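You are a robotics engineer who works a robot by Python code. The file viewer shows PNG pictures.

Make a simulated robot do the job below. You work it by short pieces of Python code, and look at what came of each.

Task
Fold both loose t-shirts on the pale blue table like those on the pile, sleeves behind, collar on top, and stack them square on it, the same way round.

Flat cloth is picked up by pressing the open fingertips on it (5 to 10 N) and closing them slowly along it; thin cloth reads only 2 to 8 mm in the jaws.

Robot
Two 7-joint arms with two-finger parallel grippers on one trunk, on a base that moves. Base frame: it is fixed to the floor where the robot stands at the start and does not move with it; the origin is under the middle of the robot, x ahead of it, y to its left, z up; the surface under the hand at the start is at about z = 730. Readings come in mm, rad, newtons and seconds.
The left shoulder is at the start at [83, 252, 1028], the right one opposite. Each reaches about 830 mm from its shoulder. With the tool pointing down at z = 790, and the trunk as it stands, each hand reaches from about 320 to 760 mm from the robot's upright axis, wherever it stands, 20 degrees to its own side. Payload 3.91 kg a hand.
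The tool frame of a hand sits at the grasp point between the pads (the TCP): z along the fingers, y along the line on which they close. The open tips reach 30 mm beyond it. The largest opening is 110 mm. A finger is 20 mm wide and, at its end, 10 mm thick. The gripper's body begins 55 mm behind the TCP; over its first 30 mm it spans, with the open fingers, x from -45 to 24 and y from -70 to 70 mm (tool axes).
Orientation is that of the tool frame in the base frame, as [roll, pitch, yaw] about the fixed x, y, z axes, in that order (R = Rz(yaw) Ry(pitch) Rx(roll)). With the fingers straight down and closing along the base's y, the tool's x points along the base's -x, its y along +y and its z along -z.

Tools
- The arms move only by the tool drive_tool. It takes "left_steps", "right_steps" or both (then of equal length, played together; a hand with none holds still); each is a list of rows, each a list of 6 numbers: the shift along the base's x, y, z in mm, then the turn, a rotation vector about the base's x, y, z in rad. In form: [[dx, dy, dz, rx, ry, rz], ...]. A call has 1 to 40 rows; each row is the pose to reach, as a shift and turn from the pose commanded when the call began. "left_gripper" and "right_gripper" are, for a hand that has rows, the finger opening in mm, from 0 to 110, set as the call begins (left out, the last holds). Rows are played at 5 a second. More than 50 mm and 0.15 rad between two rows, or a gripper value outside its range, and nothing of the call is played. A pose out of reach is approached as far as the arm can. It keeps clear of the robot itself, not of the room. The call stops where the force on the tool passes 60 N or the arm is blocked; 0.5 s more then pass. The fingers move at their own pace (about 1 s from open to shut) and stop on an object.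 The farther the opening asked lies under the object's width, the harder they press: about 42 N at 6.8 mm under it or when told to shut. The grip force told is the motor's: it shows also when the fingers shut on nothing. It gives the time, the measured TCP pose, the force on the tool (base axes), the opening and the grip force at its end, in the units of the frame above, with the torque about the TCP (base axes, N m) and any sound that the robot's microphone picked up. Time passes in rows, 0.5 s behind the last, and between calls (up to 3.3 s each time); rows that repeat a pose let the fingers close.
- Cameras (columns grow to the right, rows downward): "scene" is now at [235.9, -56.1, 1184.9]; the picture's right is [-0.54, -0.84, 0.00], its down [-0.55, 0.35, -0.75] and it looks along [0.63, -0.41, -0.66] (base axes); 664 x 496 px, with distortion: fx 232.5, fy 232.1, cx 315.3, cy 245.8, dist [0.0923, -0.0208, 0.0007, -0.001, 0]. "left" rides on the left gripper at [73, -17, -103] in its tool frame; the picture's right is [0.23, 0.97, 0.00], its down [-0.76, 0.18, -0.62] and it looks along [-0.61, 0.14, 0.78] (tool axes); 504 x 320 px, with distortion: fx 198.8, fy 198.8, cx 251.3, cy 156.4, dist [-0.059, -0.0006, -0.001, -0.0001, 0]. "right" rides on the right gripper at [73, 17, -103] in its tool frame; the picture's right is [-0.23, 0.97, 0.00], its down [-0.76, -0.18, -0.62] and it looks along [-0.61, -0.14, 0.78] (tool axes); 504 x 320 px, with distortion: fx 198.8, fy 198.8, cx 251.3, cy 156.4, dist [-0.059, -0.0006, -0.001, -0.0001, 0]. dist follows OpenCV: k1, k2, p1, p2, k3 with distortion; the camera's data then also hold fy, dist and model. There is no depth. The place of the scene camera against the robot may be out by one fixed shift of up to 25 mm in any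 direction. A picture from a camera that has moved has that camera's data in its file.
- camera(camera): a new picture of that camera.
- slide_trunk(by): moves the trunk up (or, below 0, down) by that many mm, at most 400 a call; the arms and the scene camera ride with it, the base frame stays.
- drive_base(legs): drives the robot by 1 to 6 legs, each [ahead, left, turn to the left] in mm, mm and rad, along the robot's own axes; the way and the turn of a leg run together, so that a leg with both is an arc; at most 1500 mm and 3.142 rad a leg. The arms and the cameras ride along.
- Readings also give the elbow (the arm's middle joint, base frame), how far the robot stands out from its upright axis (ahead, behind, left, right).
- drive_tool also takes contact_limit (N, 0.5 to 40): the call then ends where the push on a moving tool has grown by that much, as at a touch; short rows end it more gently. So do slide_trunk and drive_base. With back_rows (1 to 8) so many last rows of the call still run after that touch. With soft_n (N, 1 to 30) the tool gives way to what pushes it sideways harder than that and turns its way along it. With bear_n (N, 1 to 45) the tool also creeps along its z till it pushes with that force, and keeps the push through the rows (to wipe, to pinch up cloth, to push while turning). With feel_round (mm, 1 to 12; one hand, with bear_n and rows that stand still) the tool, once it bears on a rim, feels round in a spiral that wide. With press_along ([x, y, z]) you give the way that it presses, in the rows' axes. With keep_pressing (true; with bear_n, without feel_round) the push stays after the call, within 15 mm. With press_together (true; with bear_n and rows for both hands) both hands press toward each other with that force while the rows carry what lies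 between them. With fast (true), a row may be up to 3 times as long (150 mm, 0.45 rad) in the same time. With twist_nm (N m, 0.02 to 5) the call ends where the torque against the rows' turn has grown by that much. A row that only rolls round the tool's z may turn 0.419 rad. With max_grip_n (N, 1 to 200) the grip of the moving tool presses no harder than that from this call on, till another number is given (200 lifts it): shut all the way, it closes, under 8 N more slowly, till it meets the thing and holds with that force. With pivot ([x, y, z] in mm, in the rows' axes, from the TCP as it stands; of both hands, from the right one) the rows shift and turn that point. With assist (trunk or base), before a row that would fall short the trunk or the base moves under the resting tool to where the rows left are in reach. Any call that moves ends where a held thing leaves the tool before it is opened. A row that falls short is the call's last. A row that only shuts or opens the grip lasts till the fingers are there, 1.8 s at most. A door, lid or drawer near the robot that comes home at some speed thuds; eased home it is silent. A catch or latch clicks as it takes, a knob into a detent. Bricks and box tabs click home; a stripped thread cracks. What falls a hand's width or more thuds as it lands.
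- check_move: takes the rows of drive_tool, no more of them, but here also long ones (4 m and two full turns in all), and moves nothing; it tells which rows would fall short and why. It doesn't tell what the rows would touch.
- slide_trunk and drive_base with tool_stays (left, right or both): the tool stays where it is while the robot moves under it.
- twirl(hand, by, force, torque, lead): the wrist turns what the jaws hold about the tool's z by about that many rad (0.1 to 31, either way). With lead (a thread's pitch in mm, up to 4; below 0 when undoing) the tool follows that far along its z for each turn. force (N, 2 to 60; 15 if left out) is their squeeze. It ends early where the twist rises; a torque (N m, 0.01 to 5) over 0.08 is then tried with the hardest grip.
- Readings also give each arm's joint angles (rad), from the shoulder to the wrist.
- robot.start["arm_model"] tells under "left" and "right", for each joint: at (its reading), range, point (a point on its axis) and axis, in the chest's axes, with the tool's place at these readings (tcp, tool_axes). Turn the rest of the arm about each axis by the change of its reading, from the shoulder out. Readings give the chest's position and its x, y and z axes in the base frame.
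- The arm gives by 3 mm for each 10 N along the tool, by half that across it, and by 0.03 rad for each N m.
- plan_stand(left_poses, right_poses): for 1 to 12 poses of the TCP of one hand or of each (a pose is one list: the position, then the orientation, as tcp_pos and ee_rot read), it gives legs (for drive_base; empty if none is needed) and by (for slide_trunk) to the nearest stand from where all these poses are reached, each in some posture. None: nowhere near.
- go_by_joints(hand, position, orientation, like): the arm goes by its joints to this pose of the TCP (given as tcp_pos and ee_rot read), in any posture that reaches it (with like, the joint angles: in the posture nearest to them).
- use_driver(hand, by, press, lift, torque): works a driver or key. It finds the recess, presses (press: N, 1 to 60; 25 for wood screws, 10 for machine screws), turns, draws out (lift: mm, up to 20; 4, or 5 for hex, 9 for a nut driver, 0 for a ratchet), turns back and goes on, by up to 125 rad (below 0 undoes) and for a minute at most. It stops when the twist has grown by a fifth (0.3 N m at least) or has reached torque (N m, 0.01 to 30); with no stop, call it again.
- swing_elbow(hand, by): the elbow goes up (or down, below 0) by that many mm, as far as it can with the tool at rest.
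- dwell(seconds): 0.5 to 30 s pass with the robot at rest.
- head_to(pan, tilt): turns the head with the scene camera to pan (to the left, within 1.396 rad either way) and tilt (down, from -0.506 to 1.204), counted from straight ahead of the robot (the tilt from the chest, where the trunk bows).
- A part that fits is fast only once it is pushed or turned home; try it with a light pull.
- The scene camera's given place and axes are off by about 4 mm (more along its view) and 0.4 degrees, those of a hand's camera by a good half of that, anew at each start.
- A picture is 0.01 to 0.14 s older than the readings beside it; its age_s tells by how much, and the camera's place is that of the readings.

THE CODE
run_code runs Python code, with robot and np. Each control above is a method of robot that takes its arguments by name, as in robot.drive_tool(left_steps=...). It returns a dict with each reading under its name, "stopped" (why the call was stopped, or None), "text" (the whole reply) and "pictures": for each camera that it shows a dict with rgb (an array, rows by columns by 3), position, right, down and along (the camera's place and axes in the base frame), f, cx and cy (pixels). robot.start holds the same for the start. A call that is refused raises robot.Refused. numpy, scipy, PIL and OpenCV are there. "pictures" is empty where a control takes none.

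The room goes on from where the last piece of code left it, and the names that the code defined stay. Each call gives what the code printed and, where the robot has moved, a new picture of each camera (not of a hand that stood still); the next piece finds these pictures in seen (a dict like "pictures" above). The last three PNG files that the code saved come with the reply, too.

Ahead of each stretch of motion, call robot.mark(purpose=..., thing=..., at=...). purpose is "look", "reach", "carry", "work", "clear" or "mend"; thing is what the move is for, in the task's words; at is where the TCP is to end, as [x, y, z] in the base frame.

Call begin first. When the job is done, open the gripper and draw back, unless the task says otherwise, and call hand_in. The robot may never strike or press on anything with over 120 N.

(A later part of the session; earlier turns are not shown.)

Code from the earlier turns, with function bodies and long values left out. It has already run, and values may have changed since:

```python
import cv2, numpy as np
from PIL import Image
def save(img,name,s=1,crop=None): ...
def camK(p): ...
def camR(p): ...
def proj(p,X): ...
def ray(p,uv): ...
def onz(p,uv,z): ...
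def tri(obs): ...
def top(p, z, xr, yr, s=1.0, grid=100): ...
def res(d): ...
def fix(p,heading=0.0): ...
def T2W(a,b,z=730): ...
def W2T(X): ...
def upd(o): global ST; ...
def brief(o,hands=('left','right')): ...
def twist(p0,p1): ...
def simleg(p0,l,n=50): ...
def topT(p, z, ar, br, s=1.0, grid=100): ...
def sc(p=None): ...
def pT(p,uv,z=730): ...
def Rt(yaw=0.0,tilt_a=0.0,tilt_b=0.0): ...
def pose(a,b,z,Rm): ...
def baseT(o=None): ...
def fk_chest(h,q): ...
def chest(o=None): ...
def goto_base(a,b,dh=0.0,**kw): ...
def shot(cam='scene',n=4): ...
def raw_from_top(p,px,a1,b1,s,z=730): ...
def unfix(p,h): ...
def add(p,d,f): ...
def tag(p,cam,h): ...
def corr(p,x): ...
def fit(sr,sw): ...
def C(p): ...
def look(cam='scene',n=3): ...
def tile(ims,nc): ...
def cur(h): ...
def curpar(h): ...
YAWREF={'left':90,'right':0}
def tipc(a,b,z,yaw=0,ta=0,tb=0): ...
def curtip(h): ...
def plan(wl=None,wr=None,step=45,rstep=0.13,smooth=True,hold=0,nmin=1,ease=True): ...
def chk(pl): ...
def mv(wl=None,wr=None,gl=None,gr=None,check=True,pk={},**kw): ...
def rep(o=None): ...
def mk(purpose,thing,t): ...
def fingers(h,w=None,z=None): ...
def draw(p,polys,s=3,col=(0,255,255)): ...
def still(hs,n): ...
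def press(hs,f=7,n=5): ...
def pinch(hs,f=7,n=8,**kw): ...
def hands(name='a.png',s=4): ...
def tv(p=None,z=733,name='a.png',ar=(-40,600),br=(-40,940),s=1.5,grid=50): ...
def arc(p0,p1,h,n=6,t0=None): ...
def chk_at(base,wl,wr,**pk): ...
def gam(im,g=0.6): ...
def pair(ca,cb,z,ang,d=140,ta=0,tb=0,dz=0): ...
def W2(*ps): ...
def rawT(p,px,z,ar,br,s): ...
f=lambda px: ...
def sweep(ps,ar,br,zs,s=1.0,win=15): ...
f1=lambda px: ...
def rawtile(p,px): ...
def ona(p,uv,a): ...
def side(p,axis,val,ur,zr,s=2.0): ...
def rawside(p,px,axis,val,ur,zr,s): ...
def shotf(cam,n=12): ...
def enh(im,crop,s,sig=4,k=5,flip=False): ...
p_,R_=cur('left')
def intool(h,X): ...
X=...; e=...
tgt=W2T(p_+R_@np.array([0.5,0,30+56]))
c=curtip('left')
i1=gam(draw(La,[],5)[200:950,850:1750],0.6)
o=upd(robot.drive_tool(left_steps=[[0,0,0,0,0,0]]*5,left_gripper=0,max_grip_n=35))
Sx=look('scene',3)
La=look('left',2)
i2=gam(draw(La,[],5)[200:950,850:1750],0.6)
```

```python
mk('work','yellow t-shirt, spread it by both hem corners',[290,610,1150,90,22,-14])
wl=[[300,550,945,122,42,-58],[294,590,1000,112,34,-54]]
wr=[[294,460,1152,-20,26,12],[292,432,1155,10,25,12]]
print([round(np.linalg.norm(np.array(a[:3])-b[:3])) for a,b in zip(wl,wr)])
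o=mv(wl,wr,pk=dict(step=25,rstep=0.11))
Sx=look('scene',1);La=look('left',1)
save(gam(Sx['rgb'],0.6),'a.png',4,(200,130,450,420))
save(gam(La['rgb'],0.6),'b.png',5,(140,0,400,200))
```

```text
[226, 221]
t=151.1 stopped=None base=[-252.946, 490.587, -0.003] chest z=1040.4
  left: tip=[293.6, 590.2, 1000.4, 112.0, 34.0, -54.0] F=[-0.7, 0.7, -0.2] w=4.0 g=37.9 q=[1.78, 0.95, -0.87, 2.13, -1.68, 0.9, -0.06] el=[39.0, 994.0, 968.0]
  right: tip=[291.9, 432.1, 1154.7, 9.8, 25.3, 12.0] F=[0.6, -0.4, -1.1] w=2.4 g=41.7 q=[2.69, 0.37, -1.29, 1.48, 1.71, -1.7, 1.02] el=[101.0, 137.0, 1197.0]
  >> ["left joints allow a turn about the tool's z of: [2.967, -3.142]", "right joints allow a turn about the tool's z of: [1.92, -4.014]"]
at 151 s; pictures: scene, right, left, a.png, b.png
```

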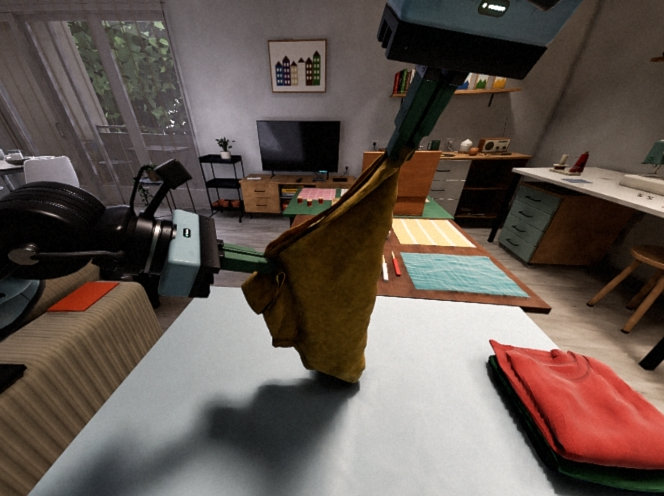

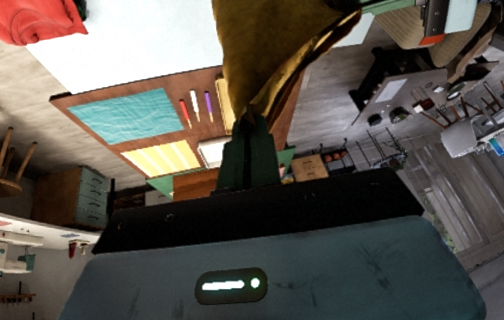

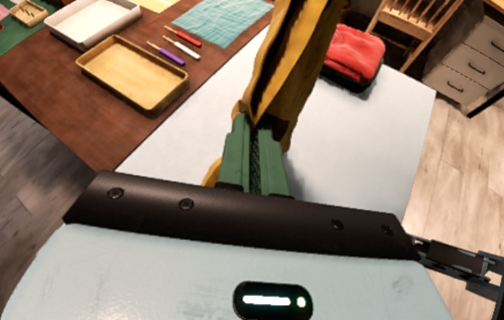

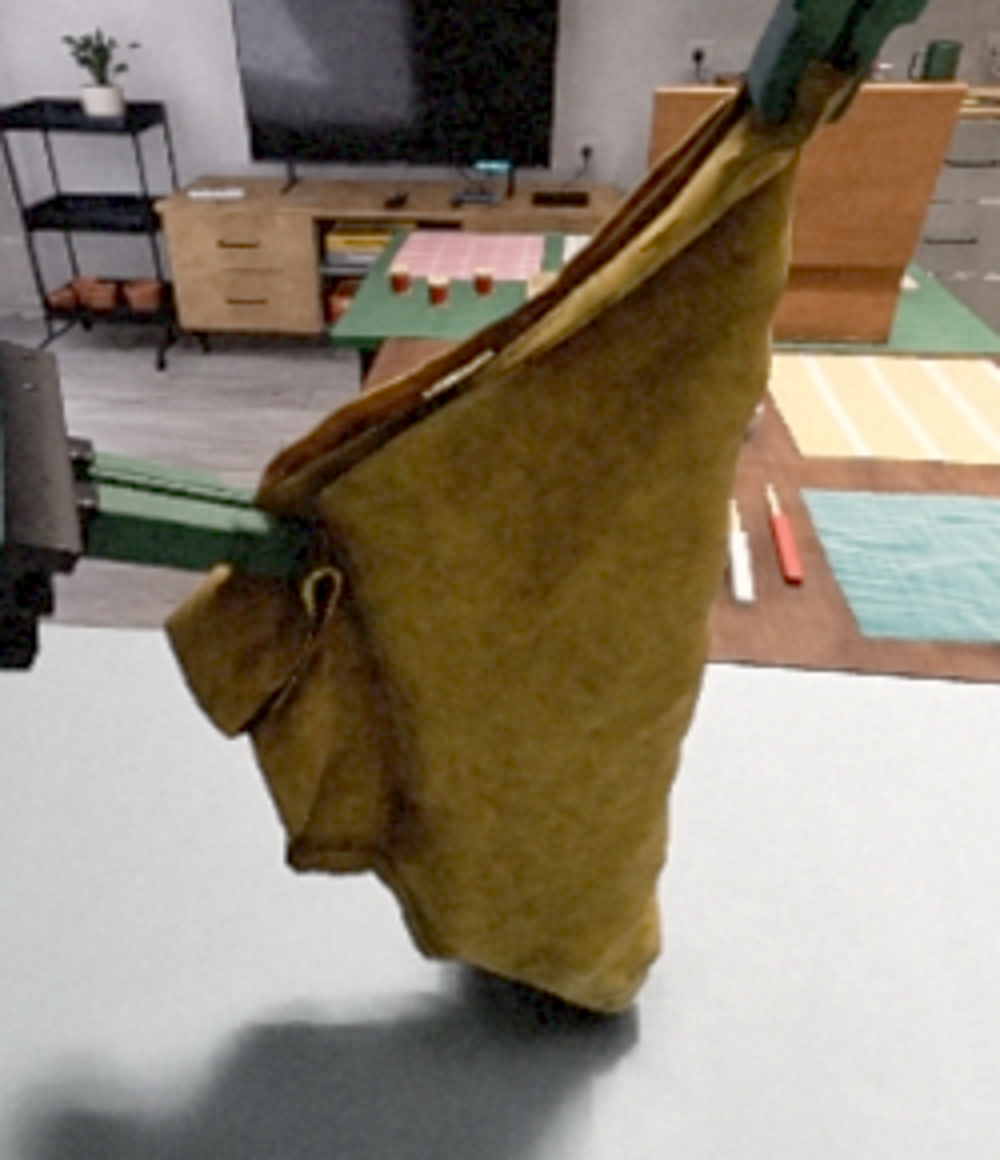

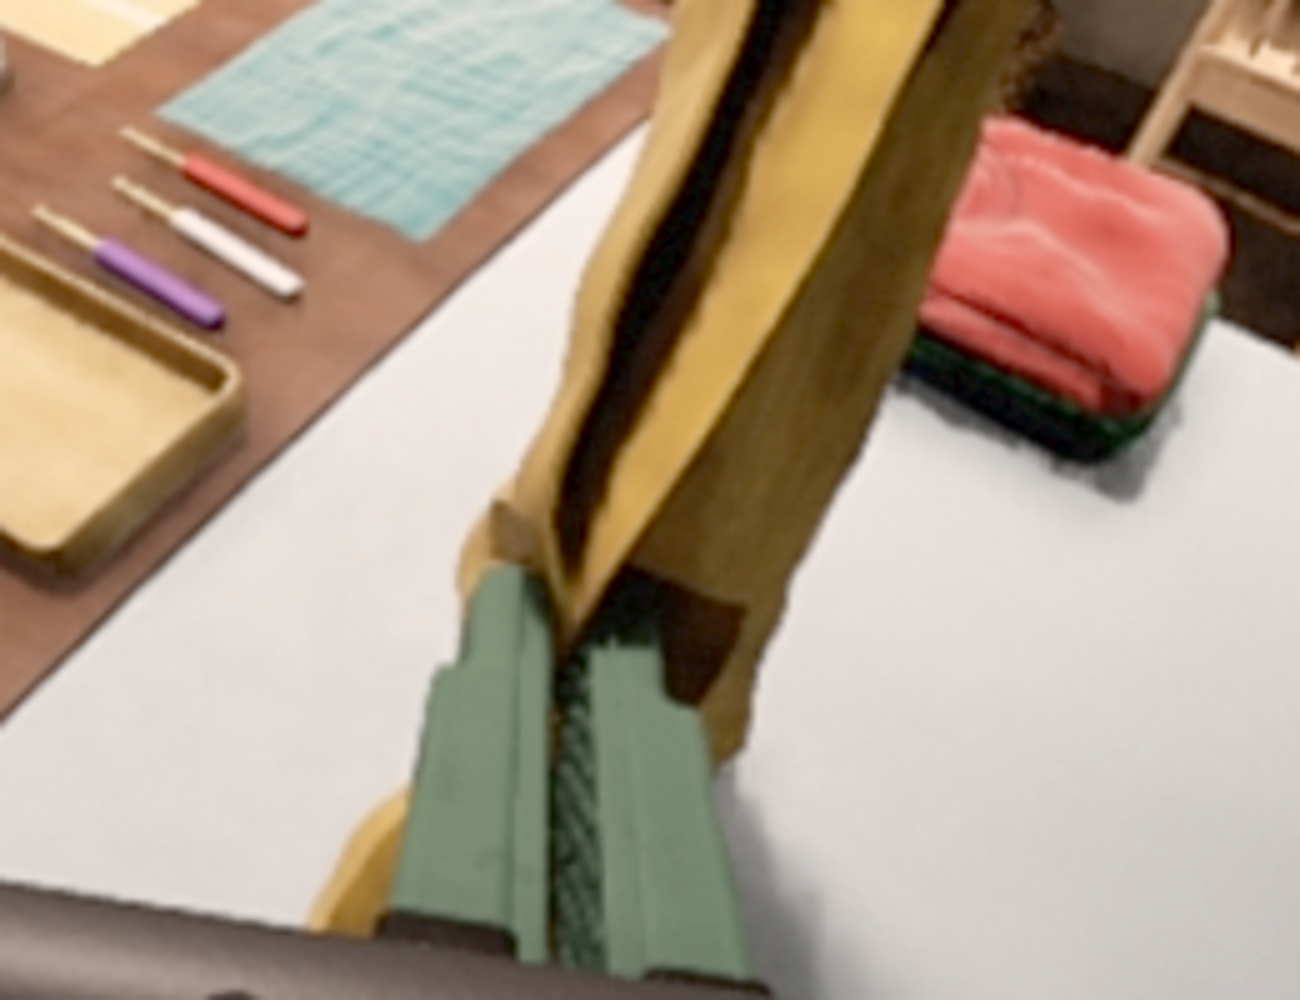

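```python
mk('mend','yellow t-shirt, free the sleeve caught with the hem corner',[312,506,955,130,49,-58])
o=mv([[300,550,945,122,42,-58],[309,510,925,130,49,-58]],[[294,460,1152,-15,26,12],[295,475,1150,-36,26,12]],pk=dict(step=25,rstep=0.11))
o=mv([[309,510,926,130,49,-58],[309,510,930,130,49,-58],[311,507,955,130,49,-58]],None,gl=38,pk=dict(step=8))
Sx=look('scene',2);La=look('left',2)
save(gam(La['rgb'],0.55),'b.png',6,(140,0,370,200))
save(gam(Sx['rgb'],0.55),'a.png',7,(230,220,390,370))
```

```text
t=153.6 stopped=None base=[-252.895, 490.719, -0.003] chest z=1040.8
  left: tip=[309.8, 509.8, 925.2, 130.0, 49.1, -57.8] F=[-0.3, 0.6, 0.3] w=4.2 g=37.4 q=[1.43, 0.69, -0.88, 2.18, -2.47, 0.76, 0.48] el=[48.0, 930.0, 862.0]
  right: tip=[295.4, 474.8, 1150.6, -36.3, 25.9, 12.1] F=[0.4, -0.8, -1.1] w=2.4 g=41.9 q=[2.72, 0.27, -1.34, 1.42, 1.7, -1.64, 1.86] el=[105.0, 170.0, 1207.0]
  >> ["left joints allow a turn about the tool's z of: [4.189, -3.491]", "right joints allow a turn about the tool's z of: [1.222, -4.712]"]
t=154.9 stopped=None base=[-252.855, 490.627, -0.003] chest z=1041.0
  left: tip=[310.9, 506.9, 955.5, 130.0, 49.1, -57.8] F=[-0.5, 0.8, 0.0] w=38.2 g=0.0 q=[1.52, 0.68, -0.88, 2.19, -2.42, 0.81, 0.5] el=[64.0, 927.0, 879.0]
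  right: tip=[295.4, 474.5, 1150.7, -36.1, 25.9, 12.2] F=[0.3, -0.8, -1.0] w=2.4 g=41.5 q=[2.72, 0.27, -1.34, 1.43, 1.7, -1.64, 1.85] el=[106.0, 169.0, 1207.0]
  >> ["left joints allow a turn about the tool's z of: [4.363, -3.316]"]
at 155 s; pictures: scene, right, left, b.png, a.png
```

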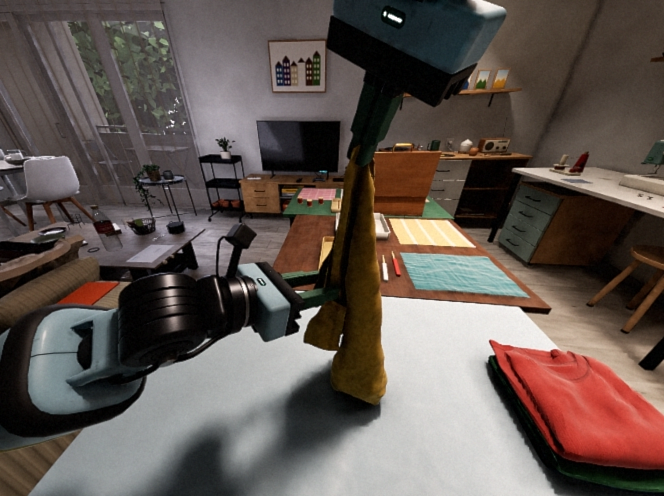

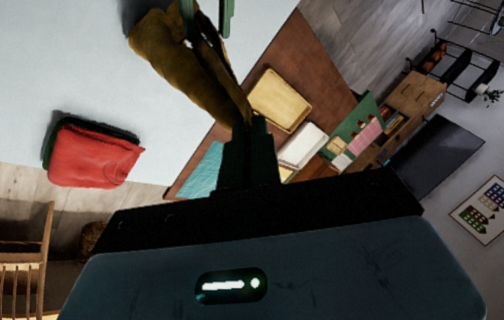

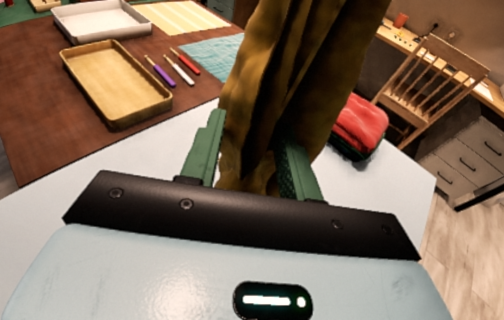

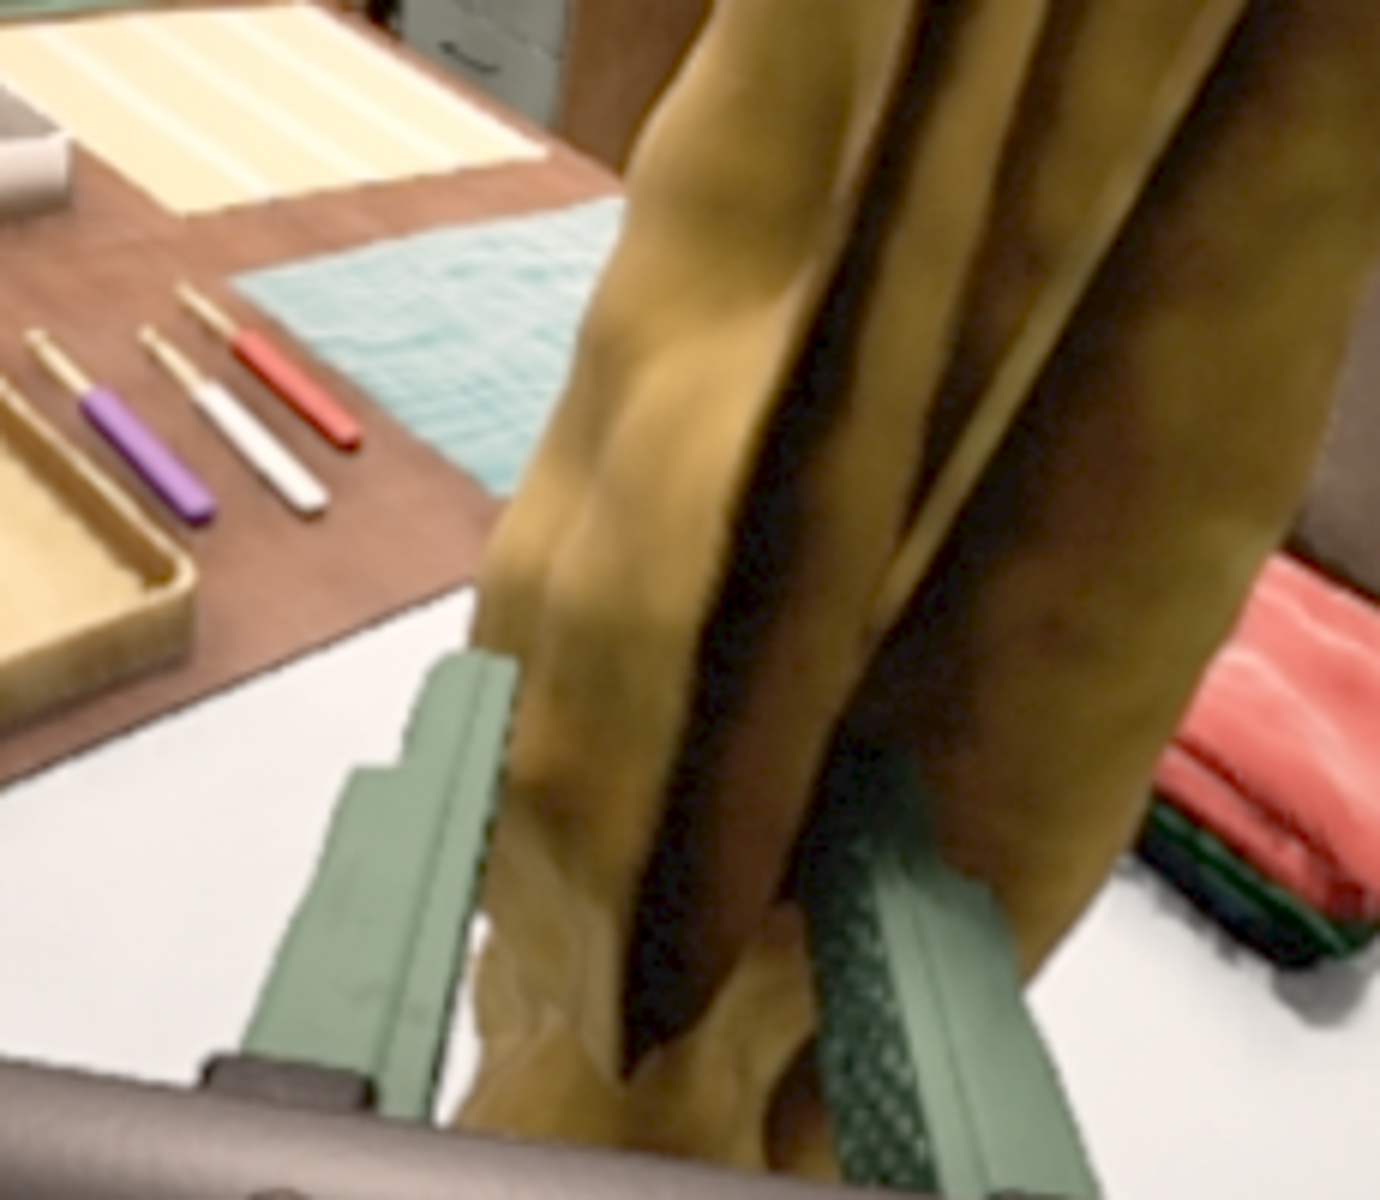

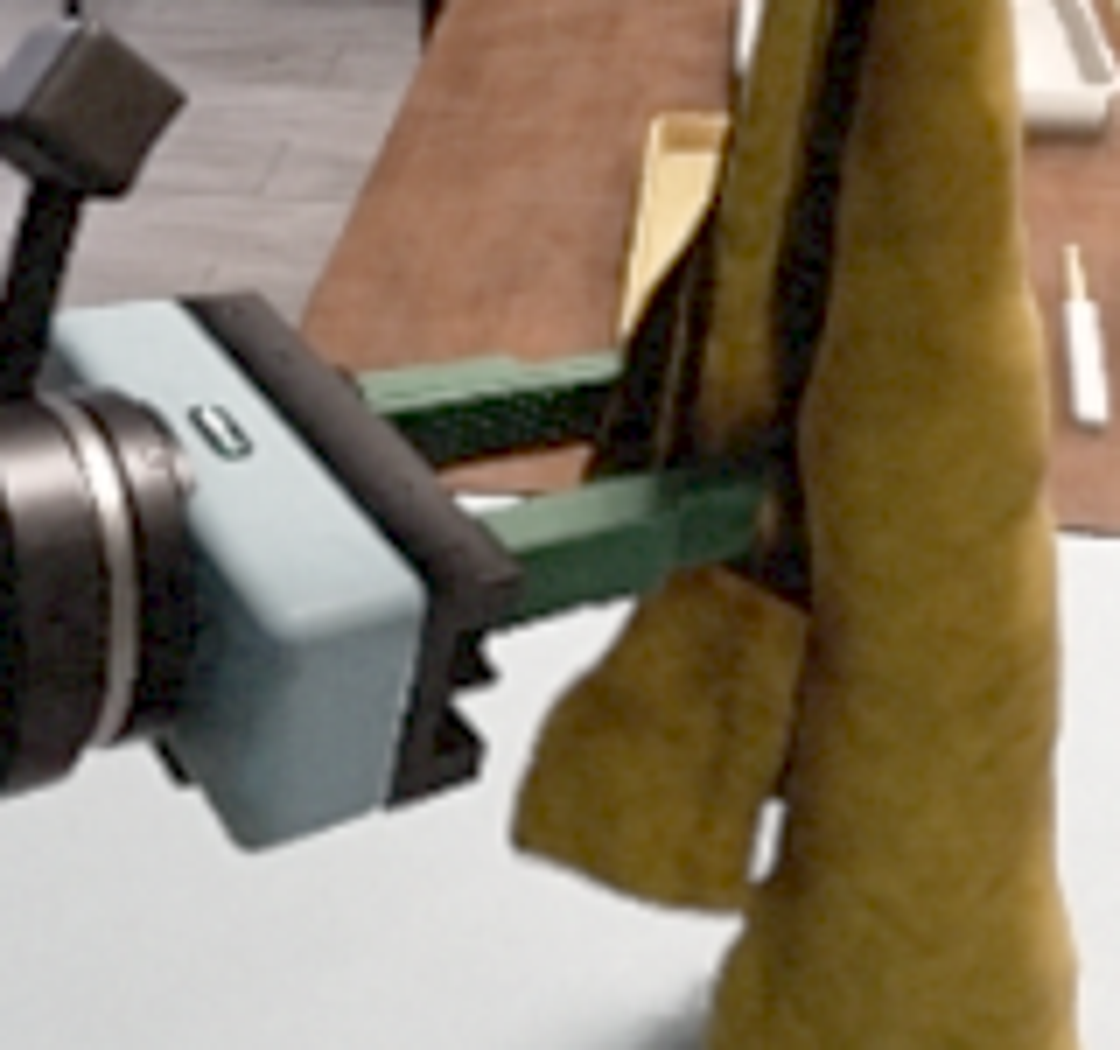

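```python
print(rep())
ps={c:look(c,3) for c in ('scene','left','right')}
for c in ps: save(ps[c]['rgb'],f'now_{c}.png',2)
```

```text
t=154.9 stopped=None base=[-252.855, 490.627, -0.003] chest z=1041.0
  left: tip=[310.9, 506.9, 955.5, 130.0, 49.1, -57.8] F=[-0.5, 0.8, 0.0] w=38.2 g=0.0 q=[1.52, 0.68, -0.88, 2.19, -2.42, 0.81, 0.5] el=[64.0, 927.0, 879.0]
  right: tip=[295.4, 474.5, 1150.7, -36.1, 25.9, 12.2] F=[0.3, -0.8, -1.0] w=2.4 g=41.5 q=[2.72, 0.27, -1.34, 1.43, 1.7, -1.64, 1.85] el=[106.0, 169.0, 1207.0]
  >> ["left joints allow a turn about the tool's z of: [4.363, -3.316]"]
None
at 156 s; pictures: now_scene.png, now_left.png, now_right.png
```

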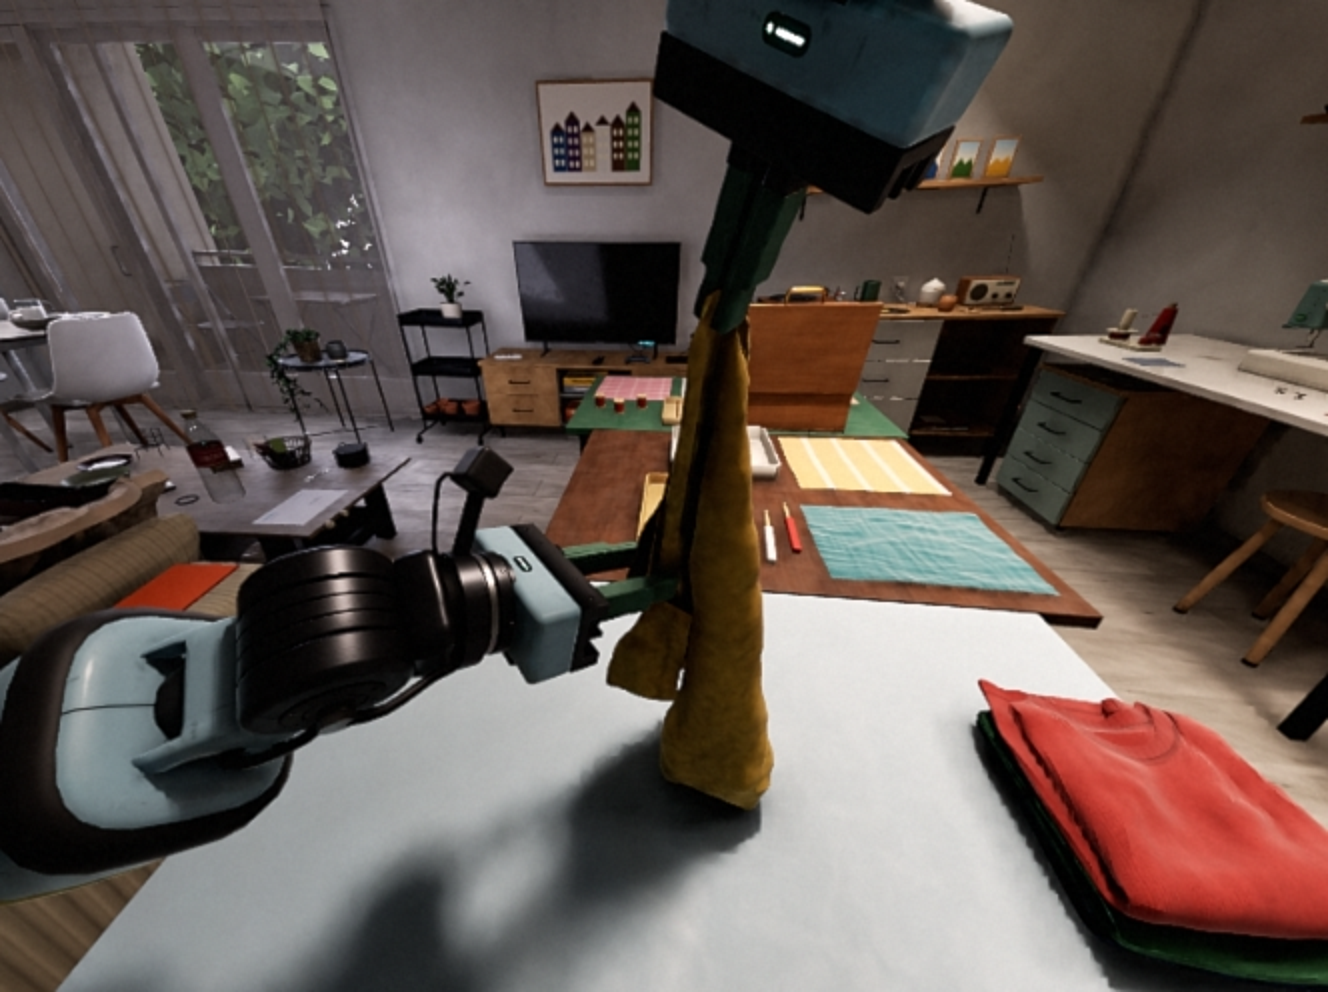

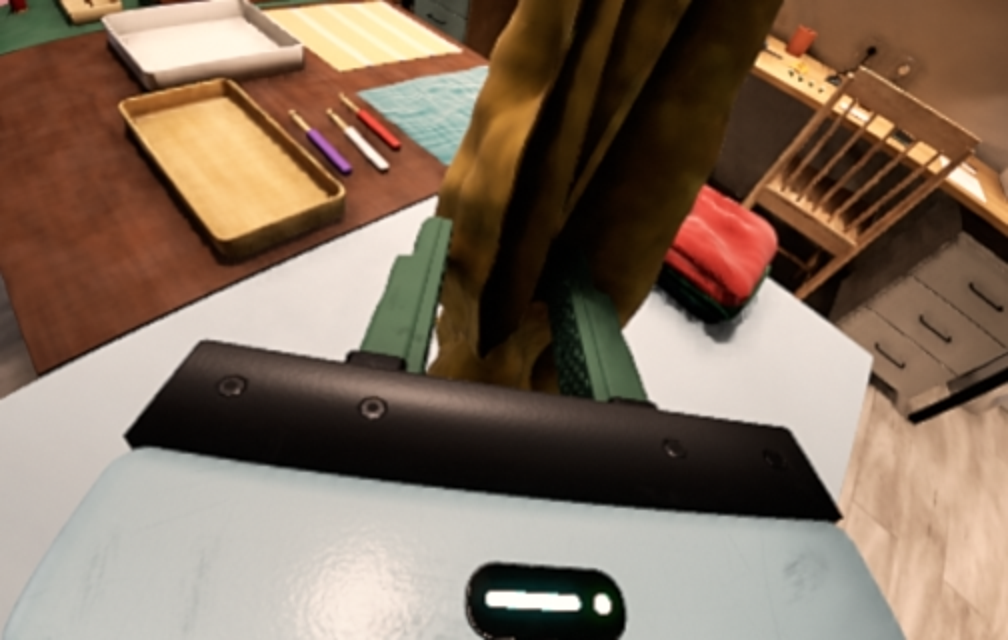

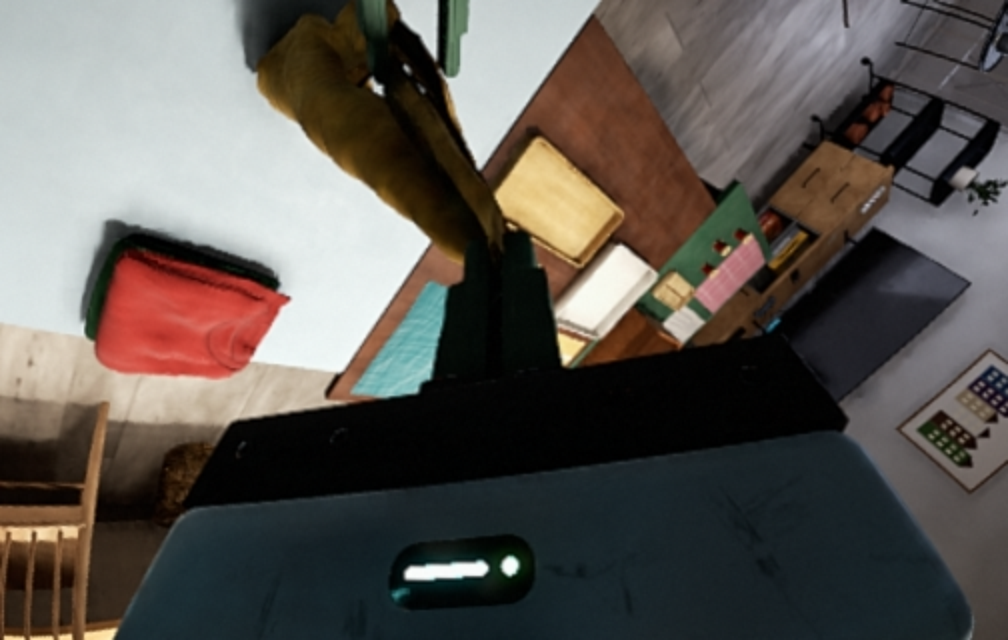

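```python
save(gam(ps['scene']['rgb'],0.6),'z1.png',7,(270,230,400,370))
save(gam(ps['left']['rgb'],0.6),'z2.png',6,(170,40,340,210))
save(gam(ps['right']['rgb'],0.6),'z3.png',7,(120,0,280,140))
```

```text
at 156 s; pictures: z1.png, z2.png, z3.png
```

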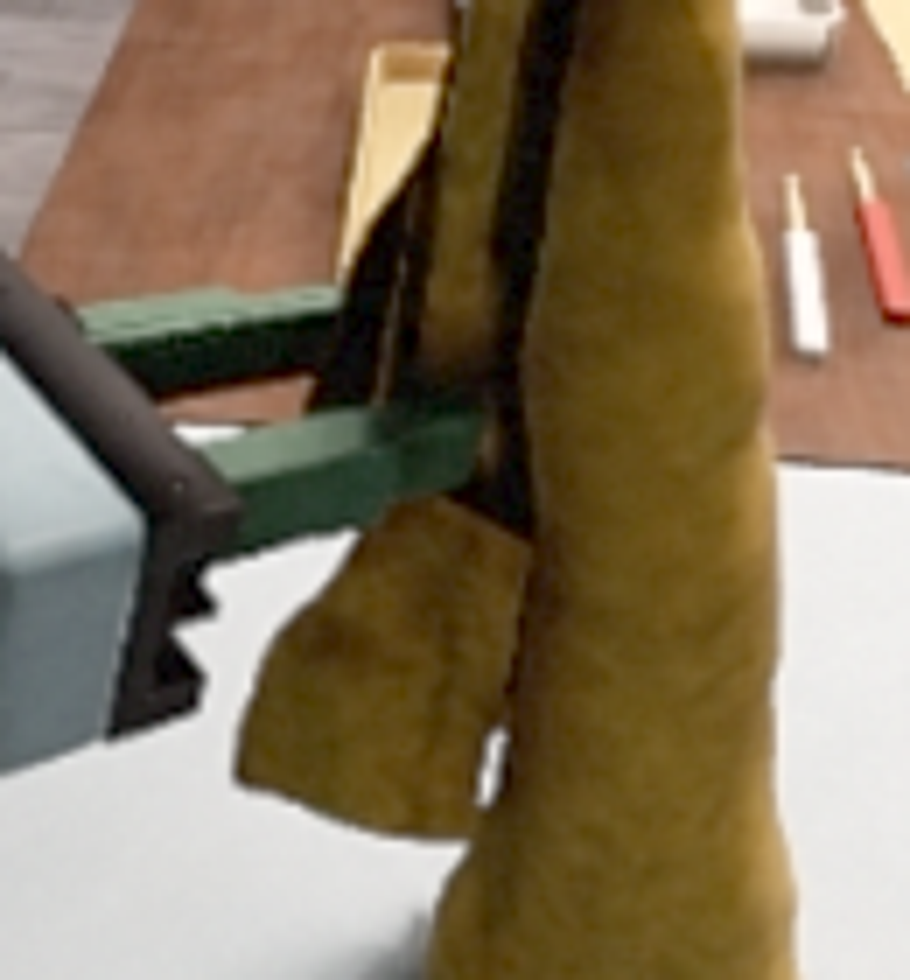

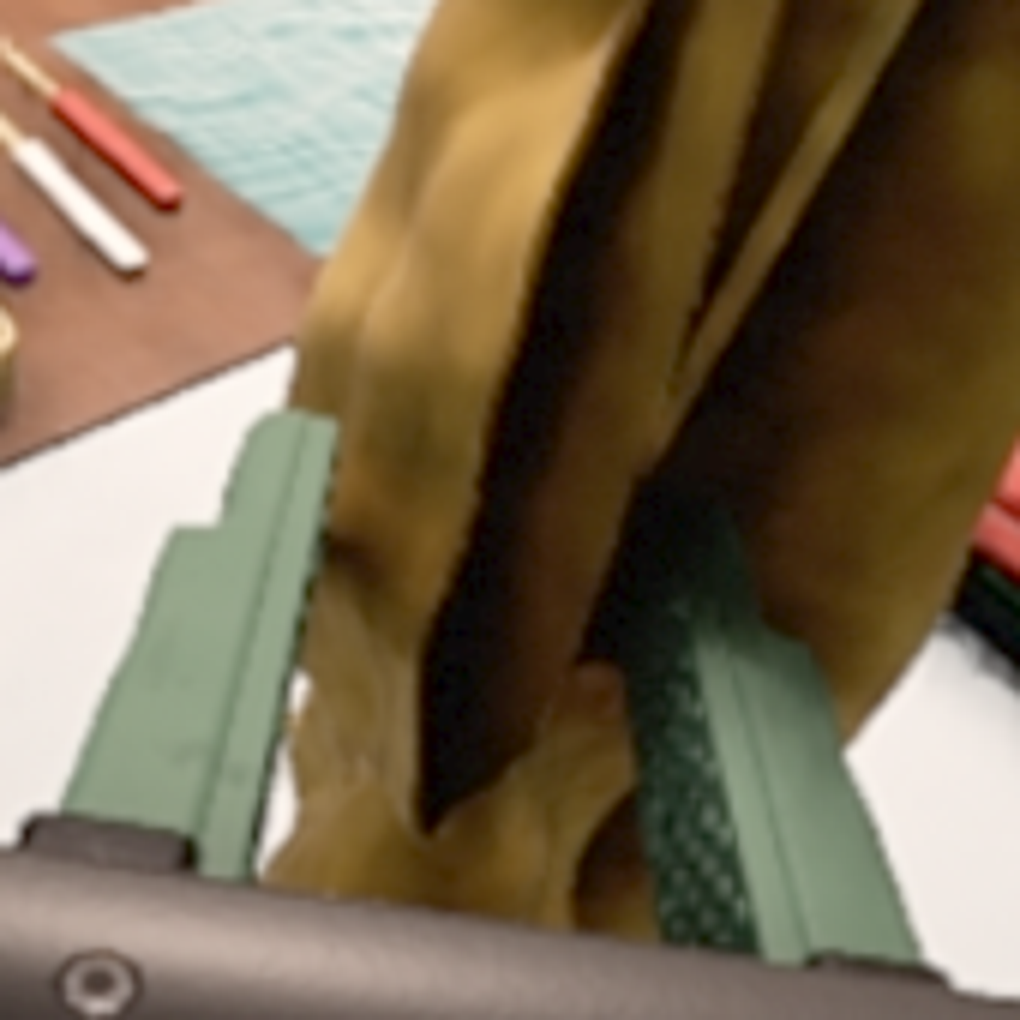

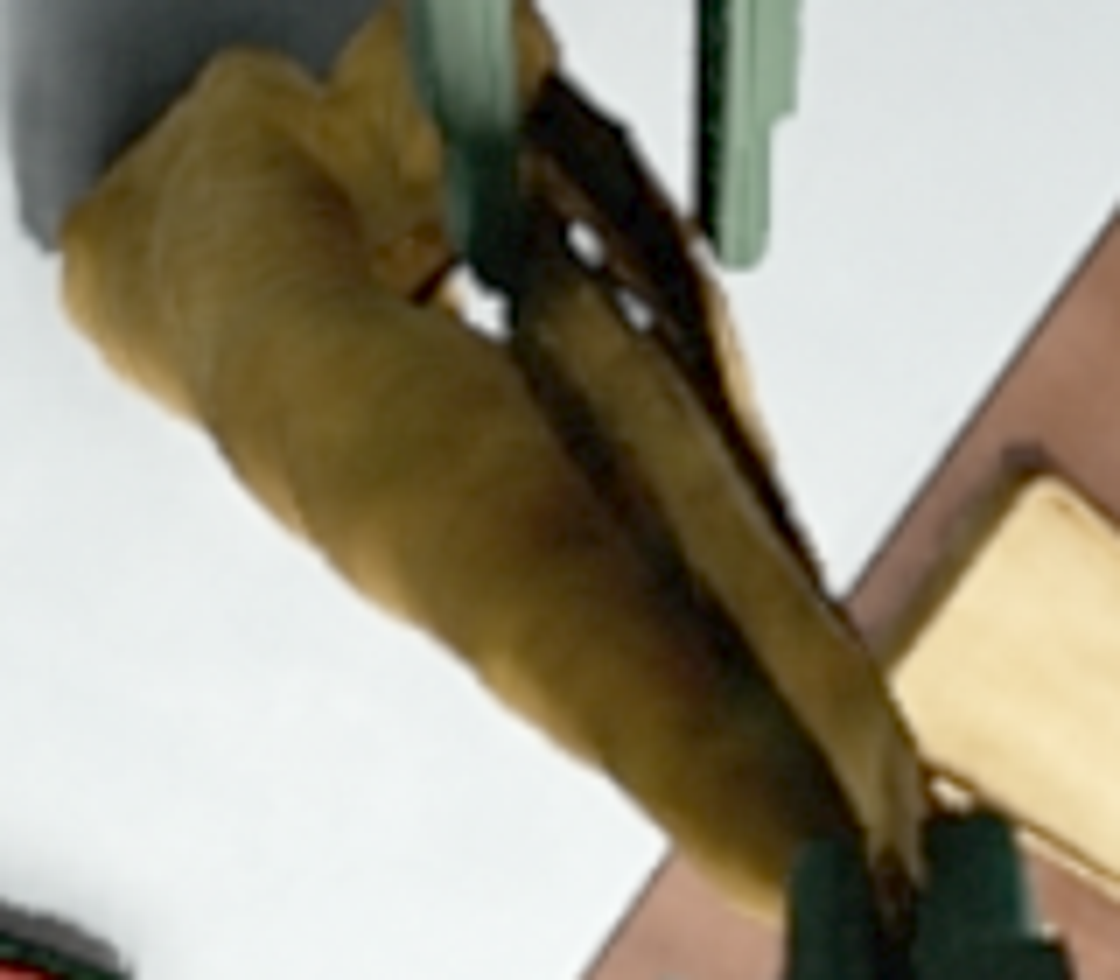

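```python
mk('reach','yellow t-shirt, second hem corner',curtip('left'))
o=upd(robot.drive_tool(**still(['left'],5),left_gripper=0,max_grip_n=35)); rep(o)
ps={c:look(c,2) for c in ('scene','left','right')}
save(gam(ps['scene']['rgb'],0.6),'z1.png',6,(270,230,400,400))
save(gam(ps['left']['rgb'],0.6),'z2.png',5,(170,40,340,210))
save(gam(ps['right']['rgb'],0.6),'z3.png',6,(120,0,280,140))
```

```text
t=158.0 stopped=None base=[-252.855, 490.627, -0.003] chest z=1041.0
  left: tip=[310.9, 507.1, 954.9, 130.0, 48.9, -57.9] F=[-0.3, 0.7, -0.2] w=3.2 g=41.8 q=[1.51, 0.68, -0.88, 2.19, -2.42, 0.81, 0.5] el=[63.0, 927.0, 879.0]
  right: tip=[295.3, 474.6, 1150.8, -36.1, 25.9, 12.2] F=[0.5, -0.9, -1.1] w=2.4 g=42.3 q=[2.72, 0.27, -1.34, 1.43, 1.7, -1.64, 1.85] el=[105.0, 170.0, 1207.0]
  >> ['left_mean force: [-0.39, 0.78, -0.08]', 'right_mean force: [0.37, -0.81, -1.06]', "left joints allow a turn about the tool's z of: [4.363, -3.316]"]
at 158 s; pictures: scene, left, z1.png, z2.png, z3.png
```

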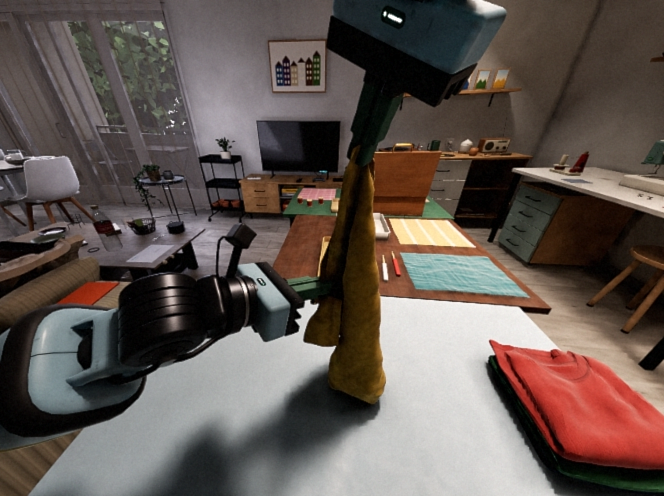

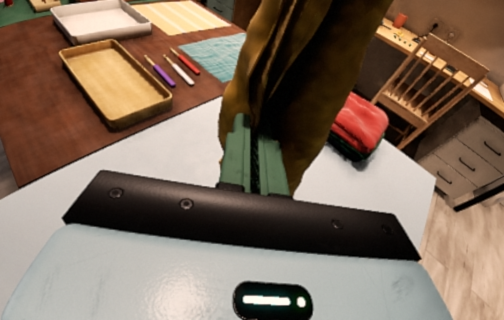

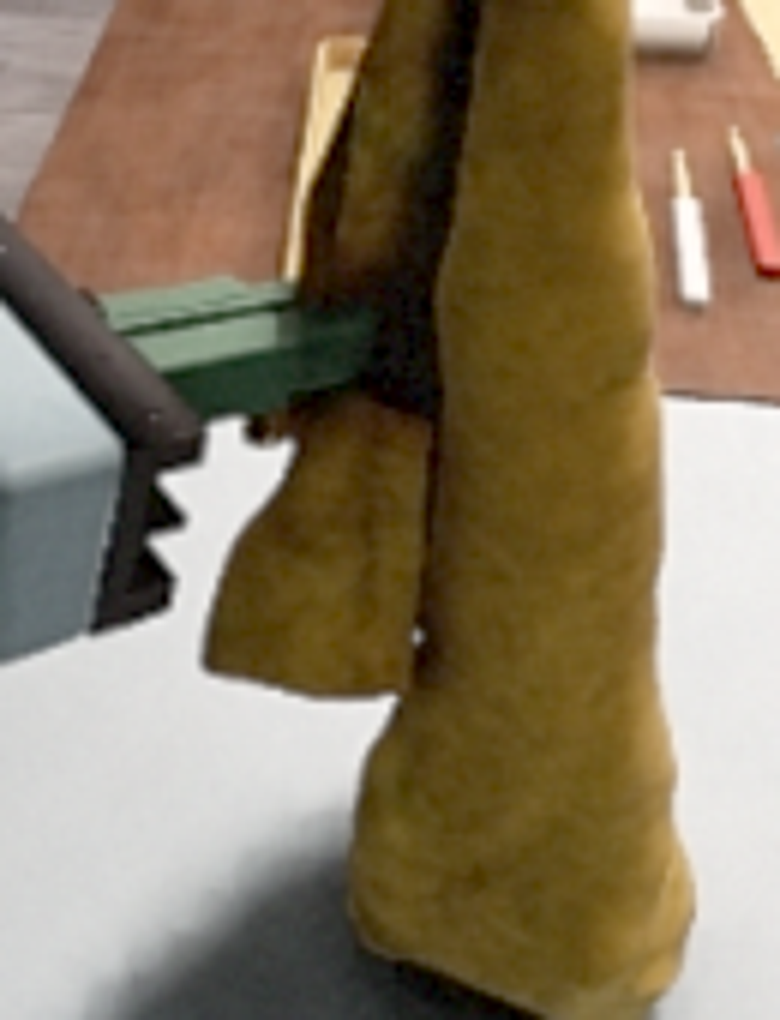

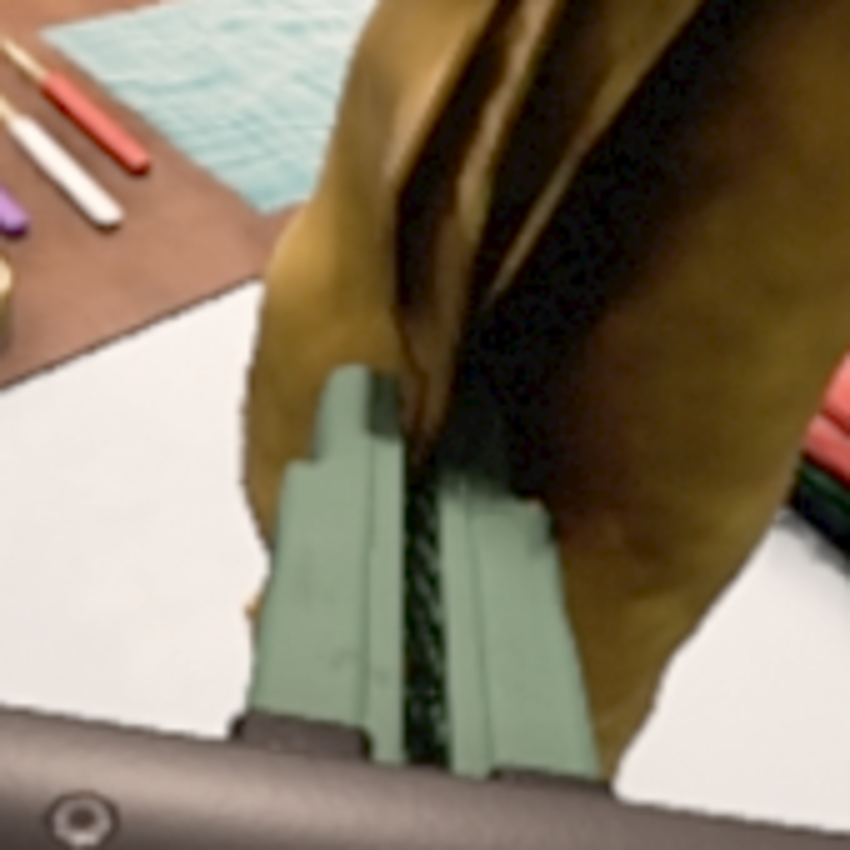

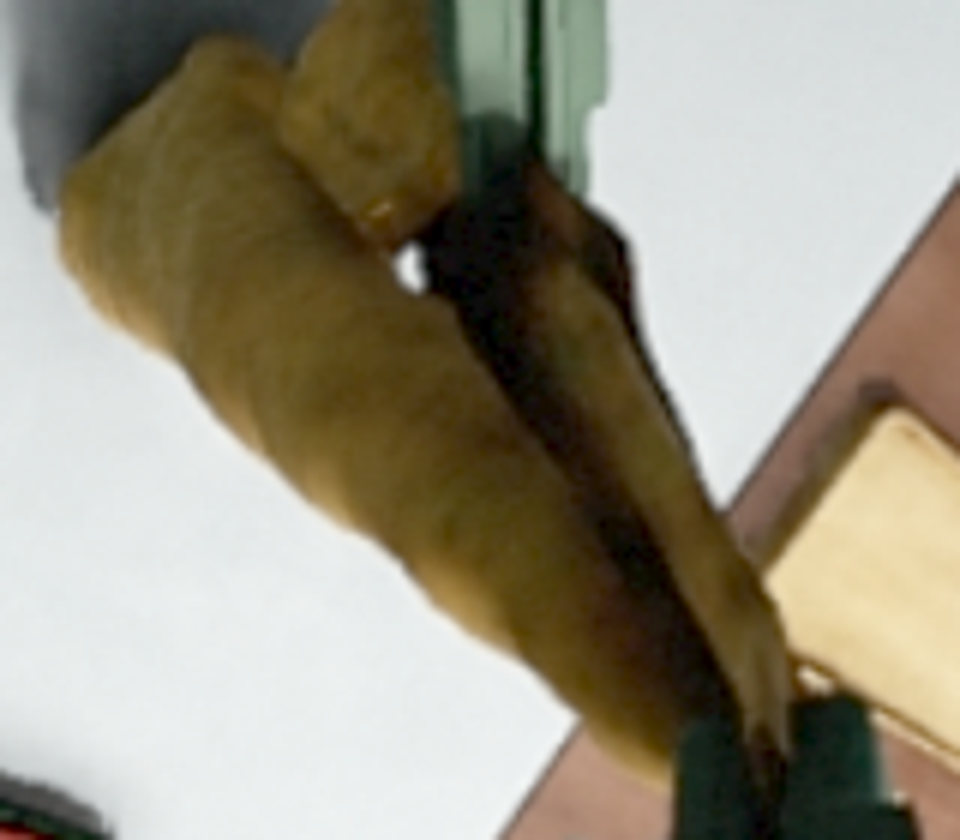

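```python
L0=curtip('left');R0=curtip('right')
def spread(u):
    th0=np.arctan2(R0[2]-L0[2],L0[1]-R0[1]); th=th0*(1-u); d=198
    Rr=R0+(np.array([290,392,1160,90,12,5])-R0)*u
    Ll=L0+(np.array([290,590,1160,90,12,-15])-L0)*u
    Ll[1]=Rr[1]+d*np.cos(th); Ll[2]=Rr[2]-d*np.sin(th)
    return Ll.tolist(),Rr.tolist()
wl,wr=zip(*[spread(u) for u in (0.2,0.4,0.6,0.8,1.0)])
for a_,b_ in zip(wl,wr): print(np.round(a_),np.round(b_))
pl=plan(wl,wr); print(len(pl['left_steps']),chk(pl))
print(YAWREF)
```

```text
[307. 543. 974. 122.  42. -49.] [ 294.  458. 1153.  -11.   23.   11.]
[ 303.  573. 1007.  114.   34.  -41.] [ 293.  442. 1154.   14.   20.    9.]
[ 298.  593. 1051.  106.   27.  -32.] [ 292.  425. 1156.   40.   18.    8.]
[ 294.  599. 1103.   98.   19.  -24.] [ 291.  409. 1158.   65.   15.    6.]
[ 290.  590. 1160.   90.   12.  -15.] [ 290.  392. 1160.   90.   12.    5.]
18 every row is in reach
{'left': 130, 'right': 30}
at 158 s; pictures: scene
```

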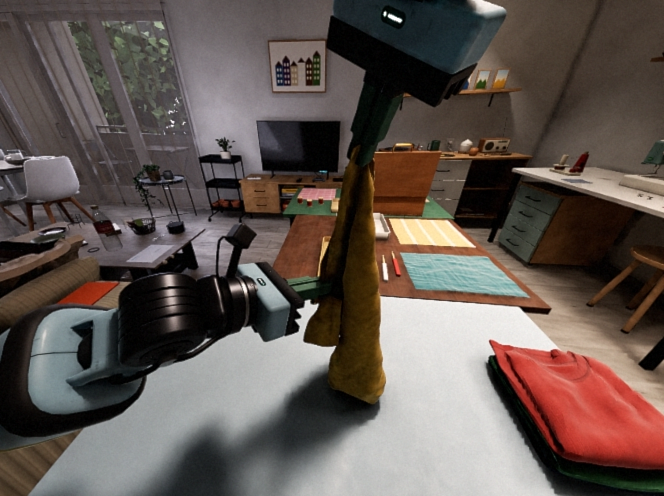

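```python
mk('work','yellow t-shirt: spread it by the hem',wl[-1])
o=mv(wl,wr)
YAWREF.update(left=90,right=90)
ps={c:look(c,2) for c in ('scene','left','right')}
save(gam(ps['scene']['rgb'],0.6),'z1.png',3,(170,60,560,460))
```

```text
t=162.0 stopped=None base=[-252.946, 490.587, -0.003] chest z=1040.5
  left: tip=[289.3, 588.8, 1159.0, 90.2, 11.8, -14.9] F=[-2.7, 1.4, -0.7] w=3.2 g=41.9 q=[2.6, 0.42, -1.15, 1.33, -1.32, 1.89, -0.49] el=[113.0, 848.0, 1174.0]
  right: tip=[289.8, 392.6, 1159.0, 90.1, 12.1, 5.3] F=[3.0, -1.5, -0.2] w=2.4 g=41.9 q=[2.68, 0.3, -1.25, 1.24, 1.78, -1.97, -0.53] el=[109.0, 159.0, 1197.0]
  >> ["left joints allow a turn about the tool's z of: [2.443, -3.665]", "right joints allow a turn about the tool's z of: [3.665, -2.443]"]
at 163 s; pictures: scene, right, left, z1.png
```

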